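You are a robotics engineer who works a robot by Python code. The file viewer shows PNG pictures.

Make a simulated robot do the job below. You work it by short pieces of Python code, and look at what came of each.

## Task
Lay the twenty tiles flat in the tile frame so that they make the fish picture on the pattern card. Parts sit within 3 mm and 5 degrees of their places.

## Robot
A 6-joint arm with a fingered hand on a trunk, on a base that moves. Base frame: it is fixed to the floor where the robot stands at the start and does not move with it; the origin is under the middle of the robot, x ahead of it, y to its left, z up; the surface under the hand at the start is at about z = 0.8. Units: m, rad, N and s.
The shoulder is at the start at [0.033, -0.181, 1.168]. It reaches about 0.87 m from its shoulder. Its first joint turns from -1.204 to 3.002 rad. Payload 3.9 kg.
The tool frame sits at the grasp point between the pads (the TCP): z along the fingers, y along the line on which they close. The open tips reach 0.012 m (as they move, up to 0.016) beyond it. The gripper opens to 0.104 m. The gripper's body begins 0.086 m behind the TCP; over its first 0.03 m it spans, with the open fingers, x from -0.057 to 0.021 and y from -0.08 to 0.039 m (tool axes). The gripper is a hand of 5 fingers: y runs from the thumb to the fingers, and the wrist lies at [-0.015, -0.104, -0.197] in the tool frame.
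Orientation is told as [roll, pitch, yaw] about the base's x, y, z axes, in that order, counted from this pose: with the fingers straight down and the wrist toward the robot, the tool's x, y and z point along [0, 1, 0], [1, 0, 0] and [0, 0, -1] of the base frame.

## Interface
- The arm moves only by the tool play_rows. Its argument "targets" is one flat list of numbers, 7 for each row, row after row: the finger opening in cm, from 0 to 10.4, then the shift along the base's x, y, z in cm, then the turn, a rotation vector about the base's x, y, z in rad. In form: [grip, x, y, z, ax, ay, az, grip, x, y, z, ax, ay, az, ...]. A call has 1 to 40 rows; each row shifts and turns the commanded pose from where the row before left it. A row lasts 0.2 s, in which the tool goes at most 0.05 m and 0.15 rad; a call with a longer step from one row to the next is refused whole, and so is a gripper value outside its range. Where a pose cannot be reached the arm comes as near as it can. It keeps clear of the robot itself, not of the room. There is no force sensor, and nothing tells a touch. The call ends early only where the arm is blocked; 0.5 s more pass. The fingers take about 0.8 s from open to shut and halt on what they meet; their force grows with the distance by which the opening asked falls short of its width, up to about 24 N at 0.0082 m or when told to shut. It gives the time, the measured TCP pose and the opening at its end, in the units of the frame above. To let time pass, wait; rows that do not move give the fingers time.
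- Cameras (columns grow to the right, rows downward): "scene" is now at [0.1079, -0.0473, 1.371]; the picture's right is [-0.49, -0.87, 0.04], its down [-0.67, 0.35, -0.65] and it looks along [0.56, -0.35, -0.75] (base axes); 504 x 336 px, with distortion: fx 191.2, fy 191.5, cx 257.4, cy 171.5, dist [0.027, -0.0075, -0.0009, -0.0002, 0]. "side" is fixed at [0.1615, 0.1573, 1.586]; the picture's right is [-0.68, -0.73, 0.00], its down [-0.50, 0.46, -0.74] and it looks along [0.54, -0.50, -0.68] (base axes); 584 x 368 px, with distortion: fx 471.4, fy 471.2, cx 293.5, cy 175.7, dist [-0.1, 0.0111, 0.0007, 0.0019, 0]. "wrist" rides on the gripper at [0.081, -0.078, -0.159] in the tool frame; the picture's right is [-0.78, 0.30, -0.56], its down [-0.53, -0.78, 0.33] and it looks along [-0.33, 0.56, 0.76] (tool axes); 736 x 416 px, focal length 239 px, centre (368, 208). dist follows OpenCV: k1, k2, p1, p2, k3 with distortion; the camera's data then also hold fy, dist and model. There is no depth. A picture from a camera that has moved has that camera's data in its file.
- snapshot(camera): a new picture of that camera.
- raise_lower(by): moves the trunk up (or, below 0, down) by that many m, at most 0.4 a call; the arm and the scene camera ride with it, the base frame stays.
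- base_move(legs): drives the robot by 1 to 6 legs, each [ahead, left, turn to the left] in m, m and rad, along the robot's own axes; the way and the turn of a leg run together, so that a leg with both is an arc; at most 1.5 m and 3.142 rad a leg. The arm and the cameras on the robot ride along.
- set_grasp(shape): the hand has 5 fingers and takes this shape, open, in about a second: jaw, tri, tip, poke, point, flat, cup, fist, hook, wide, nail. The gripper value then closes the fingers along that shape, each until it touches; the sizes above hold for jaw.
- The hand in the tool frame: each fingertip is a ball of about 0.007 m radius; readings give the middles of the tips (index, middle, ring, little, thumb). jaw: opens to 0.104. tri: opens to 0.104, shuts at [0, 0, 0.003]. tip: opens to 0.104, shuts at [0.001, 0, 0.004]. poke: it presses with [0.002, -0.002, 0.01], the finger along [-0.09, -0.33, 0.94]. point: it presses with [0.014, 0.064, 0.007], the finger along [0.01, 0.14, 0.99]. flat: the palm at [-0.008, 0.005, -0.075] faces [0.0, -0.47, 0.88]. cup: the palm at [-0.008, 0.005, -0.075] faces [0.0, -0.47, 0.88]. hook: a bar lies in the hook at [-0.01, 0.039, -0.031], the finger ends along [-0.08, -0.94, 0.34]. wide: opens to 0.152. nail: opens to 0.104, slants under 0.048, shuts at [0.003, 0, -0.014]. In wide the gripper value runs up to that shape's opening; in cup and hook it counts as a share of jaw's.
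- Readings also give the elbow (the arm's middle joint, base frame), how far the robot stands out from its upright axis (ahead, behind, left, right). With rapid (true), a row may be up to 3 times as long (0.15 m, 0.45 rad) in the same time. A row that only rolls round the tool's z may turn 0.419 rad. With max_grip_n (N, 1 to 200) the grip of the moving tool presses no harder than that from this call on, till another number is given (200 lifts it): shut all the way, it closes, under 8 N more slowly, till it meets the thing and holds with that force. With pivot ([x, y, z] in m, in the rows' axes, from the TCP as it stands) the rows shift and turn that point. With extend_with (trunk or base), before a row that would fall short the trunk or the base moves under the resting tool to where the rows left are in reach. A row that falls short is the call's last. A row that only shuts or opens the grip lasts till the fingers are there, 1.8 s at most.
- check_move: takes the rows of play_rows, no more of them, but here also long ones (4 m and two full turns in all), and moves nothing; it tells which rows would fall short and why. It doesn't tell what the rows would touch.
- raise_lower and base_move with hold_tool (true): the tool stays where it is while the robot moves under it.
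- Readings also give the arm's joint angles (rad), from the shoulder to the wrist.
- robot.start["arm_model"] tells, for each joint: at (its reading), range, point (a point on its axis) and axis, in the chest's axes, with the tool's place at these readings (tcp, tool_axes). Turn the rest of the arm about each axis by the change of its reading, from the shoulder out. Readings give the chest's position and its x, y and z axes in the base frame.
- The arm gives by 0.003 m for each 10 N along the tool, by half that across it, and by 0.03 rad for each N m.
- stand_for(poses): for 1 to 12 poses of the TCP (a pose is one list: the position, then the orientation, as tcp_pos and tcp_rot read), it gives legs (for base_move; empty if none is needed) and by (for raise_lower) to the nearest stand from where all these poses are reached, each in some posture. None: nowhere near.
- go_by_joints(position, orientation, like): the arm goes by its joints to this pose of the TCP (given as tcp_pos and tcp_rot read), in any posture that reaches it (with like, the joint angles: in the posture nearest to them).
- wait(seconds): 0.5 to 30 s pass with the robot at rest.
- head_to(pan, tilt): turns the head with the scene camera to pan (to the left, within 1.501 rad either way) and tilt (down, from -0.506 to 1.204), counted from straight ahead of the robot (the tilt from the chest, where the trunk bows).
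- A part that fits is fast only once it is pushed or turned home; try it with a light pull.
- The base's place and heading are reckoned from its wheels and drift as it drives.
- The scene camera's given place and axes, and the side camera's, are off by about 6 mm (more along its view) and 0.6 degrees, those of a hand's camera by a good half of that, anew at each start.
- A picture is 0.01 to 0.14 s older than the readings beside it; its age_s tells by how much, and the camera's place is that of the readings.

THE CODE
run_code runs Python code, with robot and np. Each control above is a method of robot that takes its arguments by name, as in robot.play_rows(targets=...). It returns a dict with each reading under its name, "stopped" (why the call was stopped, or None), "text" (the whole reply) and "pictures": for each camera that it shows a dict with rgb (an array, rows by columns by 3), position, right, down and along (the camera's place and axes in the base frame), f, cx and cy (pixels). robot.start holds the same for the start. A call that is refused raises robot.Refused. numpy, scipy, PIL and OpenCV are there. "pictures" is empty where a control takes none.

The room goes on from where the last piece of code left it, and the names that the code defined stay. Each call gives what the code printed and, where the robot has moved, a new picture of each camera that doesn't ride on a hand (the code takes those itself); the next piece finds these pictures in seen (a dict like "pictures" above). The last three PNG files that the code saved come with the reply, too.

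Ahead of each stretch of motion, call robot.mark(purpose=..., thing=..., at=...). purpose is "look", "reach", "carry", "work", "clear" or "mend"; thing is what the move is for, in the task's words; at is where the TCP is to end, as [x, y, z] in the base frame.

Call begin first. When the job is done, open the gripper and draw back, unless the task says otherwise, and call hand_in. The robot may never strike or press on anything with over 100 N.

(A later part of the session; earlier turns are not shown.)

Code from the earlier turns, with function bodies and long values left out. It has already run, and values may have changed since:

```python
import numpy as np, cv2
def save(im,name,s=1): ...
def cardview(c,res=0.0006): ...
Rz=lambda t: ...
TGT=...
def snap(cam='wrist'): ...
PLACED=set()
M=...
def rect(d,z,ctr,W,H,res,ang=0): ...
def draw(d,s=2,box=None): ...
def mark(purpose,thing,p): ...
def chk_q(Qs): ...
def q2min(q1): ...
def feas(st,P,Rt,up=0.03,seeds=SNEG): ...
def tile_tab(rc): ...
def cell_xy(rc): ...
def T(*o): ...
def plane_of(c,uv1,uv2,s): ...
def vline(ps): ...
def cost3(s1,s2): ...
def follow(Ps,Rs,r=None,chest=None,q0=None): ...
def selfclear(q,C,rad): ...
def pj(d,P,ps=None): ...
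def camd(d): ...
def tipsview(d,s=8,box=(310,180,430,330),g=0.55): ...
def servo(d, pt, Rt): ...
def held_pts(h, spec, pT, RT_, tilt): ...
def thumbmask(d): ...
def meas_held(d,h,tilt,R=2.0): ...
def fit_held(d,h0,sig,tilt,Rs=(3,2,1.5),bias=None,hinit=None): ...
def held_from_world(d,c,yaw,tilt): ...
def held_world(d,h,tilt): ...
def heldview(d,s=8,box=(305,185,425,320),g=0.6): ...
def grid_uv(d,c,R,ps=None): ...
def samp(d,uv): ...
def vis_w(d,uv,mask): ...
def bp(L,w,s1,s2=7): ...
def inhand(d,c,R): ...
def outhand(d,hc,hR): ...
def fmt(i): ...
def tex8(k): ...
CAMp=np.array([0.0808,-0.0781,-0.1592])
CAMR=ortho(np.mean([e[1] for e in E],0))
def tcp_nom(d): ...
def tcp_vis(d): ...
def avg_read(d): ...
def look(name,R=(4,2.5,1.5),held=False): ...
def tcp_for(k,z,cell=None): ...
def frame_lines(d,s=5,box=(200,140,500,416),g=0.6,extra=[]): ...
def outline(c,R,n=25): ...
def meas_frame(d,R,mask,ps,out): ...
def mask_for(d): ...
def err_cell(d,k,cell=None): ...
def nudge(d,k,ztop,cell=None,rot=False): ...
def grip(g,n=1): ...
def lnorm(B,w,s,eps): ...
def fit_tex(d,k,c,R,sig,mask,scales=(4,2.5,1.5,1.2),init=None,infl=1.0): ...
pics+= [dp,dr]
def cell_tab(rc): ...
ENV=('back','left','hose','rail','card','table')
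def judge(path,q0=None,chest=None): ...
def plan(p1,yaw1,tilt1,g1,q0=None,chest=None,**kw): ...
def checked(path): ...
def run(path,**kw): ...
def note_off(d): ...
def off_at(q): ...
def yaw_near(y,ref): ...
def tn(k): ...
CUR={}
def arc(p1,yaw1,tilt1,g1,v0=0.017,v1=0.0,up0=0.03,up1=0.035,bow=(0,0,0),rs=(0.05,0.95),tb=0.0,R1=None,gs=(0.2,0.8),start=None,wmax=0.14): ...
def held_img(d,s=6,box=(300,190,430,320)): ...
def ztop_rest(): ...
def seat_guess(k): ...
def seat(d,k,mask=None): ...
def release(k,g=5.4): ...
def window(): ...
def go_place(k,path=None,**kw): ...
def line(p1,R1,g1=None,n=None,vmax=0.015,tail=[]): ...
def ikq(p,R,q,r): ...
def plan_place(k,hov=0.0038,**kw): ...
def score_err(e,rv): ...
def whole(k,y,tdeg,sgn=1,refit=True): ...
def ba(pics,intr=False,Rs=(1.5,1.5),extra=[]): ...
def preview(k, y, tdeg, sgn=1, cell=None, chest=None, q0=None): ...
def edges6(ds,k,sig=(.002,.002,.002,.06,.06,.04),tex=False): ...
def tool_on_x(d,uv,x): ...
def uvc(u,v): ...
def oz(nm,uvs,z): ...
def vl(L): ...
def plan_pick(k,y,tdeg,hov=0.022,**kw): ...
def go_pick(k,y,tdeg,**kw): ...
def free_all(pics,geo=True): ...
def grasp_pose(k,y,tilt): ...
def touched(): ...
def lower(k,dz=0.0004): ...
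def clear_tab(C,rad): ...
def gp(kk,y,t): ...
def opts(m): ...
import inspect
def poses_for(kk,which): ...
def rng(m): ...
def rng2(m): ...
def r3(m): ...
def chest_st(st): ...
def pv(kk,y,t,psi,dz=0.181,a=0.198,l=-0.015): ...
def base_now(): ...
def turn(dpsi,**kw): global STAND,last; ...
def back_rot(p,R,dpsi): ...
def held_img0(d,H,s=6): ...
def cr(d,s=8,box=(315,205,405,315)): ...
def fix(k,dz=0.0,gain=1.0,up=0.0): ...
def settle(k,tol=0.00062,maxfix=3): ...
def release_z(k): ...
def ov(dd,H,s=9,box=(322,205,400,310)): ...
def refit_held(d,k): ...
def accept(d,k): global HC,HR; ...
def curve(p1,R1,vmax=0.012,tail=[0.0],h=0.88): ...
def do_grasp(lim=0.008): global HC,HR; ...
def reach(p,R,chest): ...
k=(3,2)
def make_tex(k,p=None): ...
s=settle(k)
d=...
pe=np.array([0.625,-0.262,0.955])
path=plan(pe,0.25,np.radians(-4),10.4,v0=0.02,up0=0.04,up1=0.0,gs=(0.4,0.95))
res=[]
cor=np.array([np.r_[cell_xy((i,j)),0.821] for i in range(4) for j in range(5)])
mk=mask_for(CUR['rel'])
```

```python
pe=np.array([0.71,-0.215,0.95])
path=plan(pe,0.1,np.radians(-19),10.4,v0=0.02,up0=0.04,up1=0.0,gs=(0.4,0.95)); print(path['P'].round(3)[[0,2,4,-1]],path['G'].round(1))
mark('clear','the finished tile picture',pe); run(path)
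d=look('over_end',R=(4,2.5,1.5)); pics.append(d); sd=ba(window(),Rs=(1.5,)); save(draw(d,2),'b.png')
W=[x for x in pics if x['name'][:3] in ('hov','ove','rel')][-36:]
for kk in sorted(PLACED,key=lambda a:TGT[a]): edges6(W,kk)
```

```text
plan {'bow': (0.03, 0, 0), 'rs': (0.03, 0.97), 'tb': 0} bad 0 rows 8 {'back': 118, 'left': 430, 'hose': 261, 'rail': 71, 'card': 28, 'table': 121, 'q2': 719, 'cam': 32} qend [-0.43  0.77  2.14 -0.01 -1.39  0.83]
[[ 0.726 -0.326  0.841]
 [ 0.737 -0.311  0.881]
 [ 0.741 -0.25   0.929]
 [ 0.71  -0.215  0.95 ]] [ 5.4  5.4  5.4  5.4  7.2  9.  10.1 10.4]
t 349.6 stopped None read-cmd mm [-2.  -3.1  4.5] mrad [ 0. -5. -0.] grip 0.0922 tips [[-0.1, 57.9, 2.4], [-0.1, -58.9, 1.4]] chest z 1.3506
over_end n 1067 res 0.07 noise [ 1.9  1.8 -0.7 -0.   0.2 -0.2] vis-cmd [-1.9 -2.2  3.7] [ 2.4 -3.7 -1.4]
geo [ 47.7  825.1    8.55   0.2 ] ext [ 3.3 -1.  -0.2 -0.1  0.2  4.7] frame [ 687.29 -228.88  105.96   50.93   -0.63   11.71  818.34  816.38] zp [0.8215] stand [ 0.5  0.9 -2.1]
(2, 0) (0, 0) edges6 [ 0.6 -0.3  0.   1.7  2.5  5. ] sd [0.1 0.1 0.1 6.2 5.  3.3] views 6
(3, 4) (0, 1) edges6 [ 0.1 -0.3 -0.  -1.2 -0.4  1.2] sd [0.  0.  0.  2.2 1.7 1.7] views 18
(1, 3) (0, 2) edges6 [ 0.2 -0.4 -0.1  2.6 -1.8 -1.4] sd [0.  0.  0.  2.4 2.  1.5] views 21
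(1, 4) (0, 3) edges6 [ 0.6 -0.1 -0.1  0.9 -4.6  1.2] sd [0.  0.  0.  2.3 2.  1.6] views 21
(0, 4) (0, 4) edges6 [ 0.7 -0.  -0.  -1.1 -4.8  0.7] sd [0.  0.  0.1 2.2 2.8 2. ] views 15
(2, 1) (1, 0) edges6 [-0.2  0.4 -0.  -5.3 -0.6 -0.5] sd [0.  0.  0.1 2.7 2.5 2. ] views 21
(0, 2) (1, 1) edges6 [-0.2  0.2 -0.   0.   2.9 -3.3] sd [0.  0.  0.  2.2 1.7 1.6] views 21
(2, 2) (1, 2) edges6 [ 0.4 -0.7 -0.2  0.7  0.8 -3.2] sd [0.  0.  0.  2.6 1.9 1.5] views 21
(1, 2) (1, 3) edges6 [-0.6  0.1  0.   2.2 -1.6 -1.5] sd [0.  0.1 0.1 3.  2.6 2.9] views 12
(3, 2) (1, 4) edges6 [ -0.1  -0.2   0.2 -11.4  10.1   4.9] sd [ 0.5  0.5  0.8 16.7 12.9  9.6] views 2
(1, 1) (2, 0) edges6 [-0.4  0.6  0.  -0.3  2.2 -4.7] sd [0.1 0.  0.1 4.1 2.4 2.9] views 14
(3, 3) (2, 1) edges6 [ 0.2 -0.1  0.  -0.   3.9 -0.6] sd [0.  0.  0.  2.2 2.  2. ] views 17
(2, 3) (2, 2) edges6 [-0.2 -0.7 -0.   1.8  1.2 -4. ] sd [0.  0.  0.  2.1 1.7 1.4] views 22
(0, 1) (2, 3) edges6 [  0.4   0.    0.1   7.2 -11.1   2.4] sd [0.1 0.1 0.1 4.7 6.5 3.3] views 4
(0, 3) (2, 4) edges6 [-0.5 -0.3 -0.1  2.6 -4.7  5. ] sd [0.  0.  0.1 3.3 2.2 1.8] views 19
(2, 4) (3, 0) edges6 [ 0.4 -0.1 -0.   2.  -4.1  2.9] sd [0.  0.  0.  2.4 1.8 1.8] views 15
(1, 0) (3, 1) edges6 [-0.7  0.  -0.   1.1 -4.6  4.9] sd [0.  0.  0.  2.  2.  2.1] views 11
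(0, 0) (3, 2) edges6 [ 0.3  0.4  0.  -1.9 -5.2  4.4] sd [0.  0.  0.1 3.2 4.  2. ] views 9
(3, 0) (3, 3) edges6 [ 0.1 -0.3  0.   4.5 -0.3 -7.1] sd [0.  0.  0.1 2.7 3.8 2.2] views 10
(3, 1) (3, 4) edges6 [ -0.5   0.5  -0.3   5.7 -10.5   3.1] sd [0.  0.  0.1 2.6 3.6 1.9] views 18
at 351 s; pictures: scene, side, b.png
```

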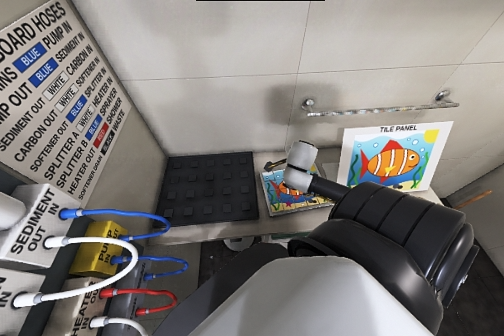

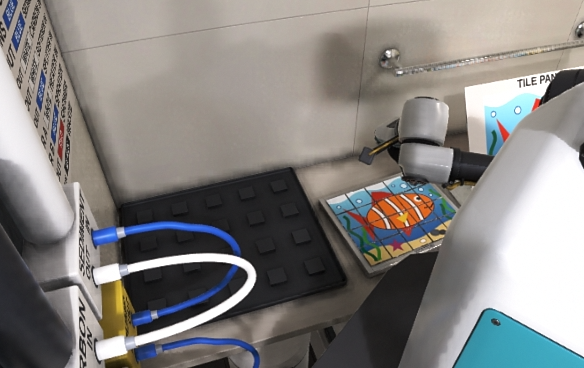

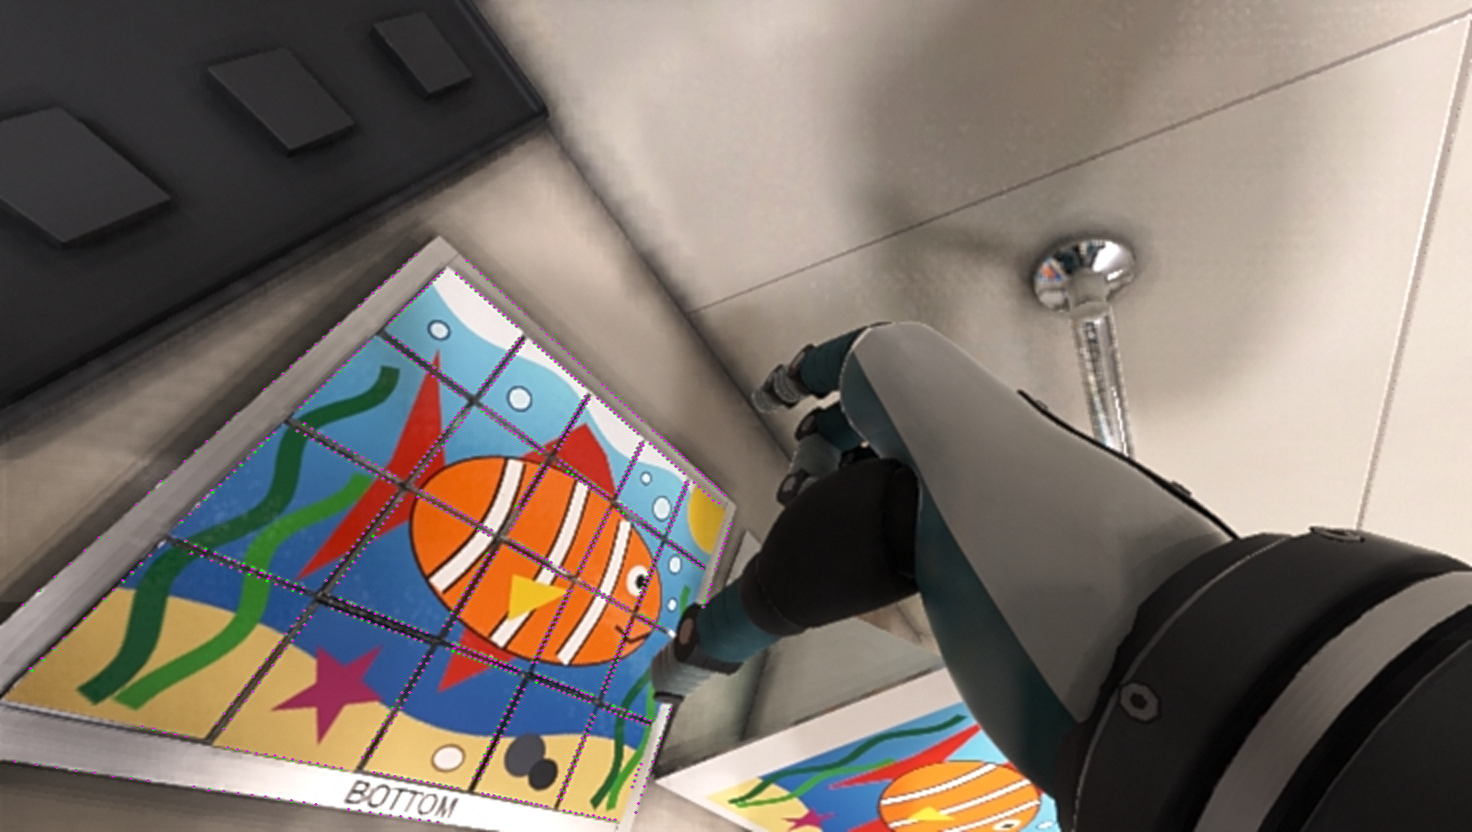

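```python
f=M['frame']; res=0.0004; U,V=np.meshgrid(np.arange(0.145,-0.145,-res),np.arange(0.12,-0.12,-res))
P=np.r_[f[:2],M['zp'][0]]+V[...,None]*Rz(f[2])[:,0]+U[...,None]*Rz(f[2])[:,1]
uv=pj(d,P.reshape(-1,3)).reshape(*U.shape,2).astype(np.float32); A=cv2.remap(d['rgb'],uv[...,0],uv[...,1],cv2.INTER_CUBIC)
sc=snap('scene'); B=cv2.resize(sc['rgb'][120:198,332:446],None,fx=7,fy=7,interpolation=cv2.INTER_CUBIC)
try:
    B2=cardview(robot.start['pictures']['scene']); save(B2,'b.png')
except Exception as e: print(e)
save(A,'a.png'); save(B,'c.png'); print(robot.snapshot(camera='wrist').get('grip_width'))
```

```text
None
at 354 s; pictures: b.png, a.png, c.png
```

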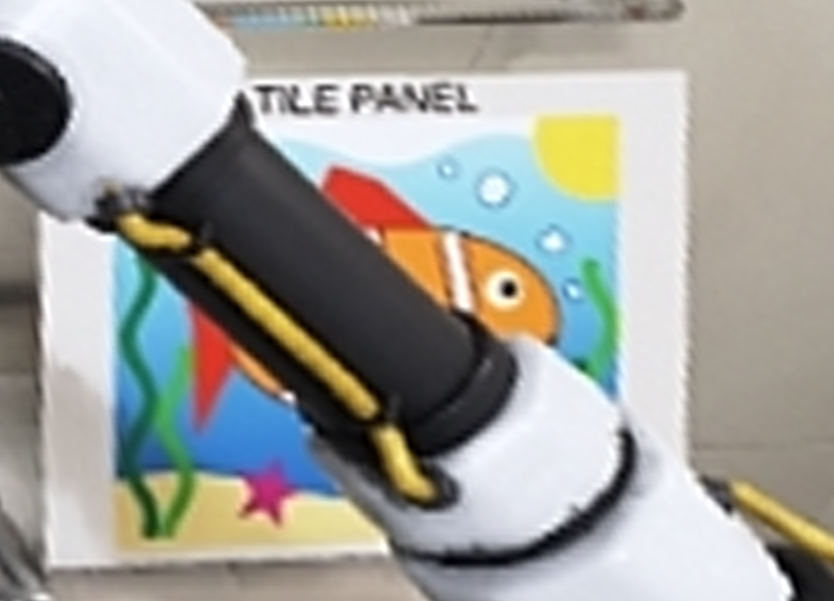

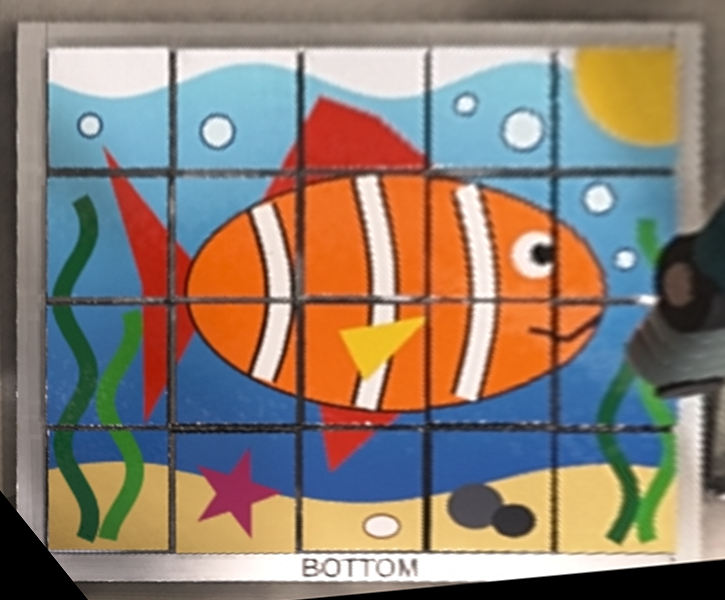

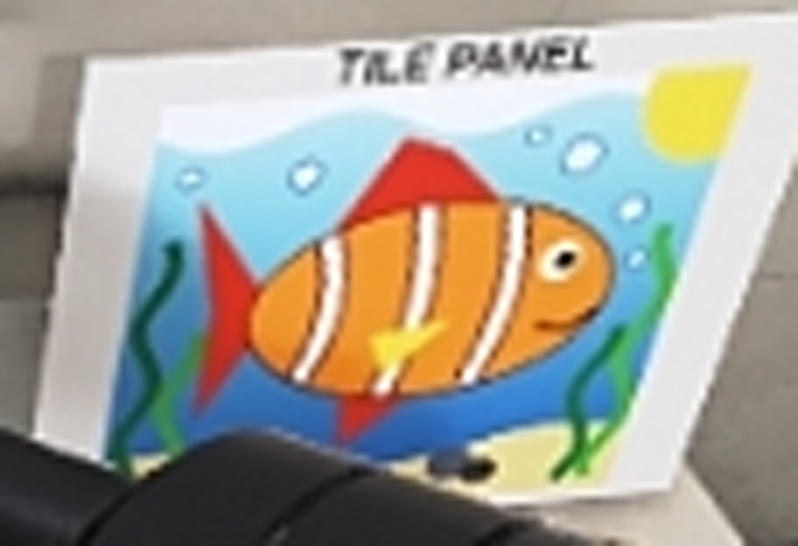

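Request:
hand_in()

```text
Handed in.
```

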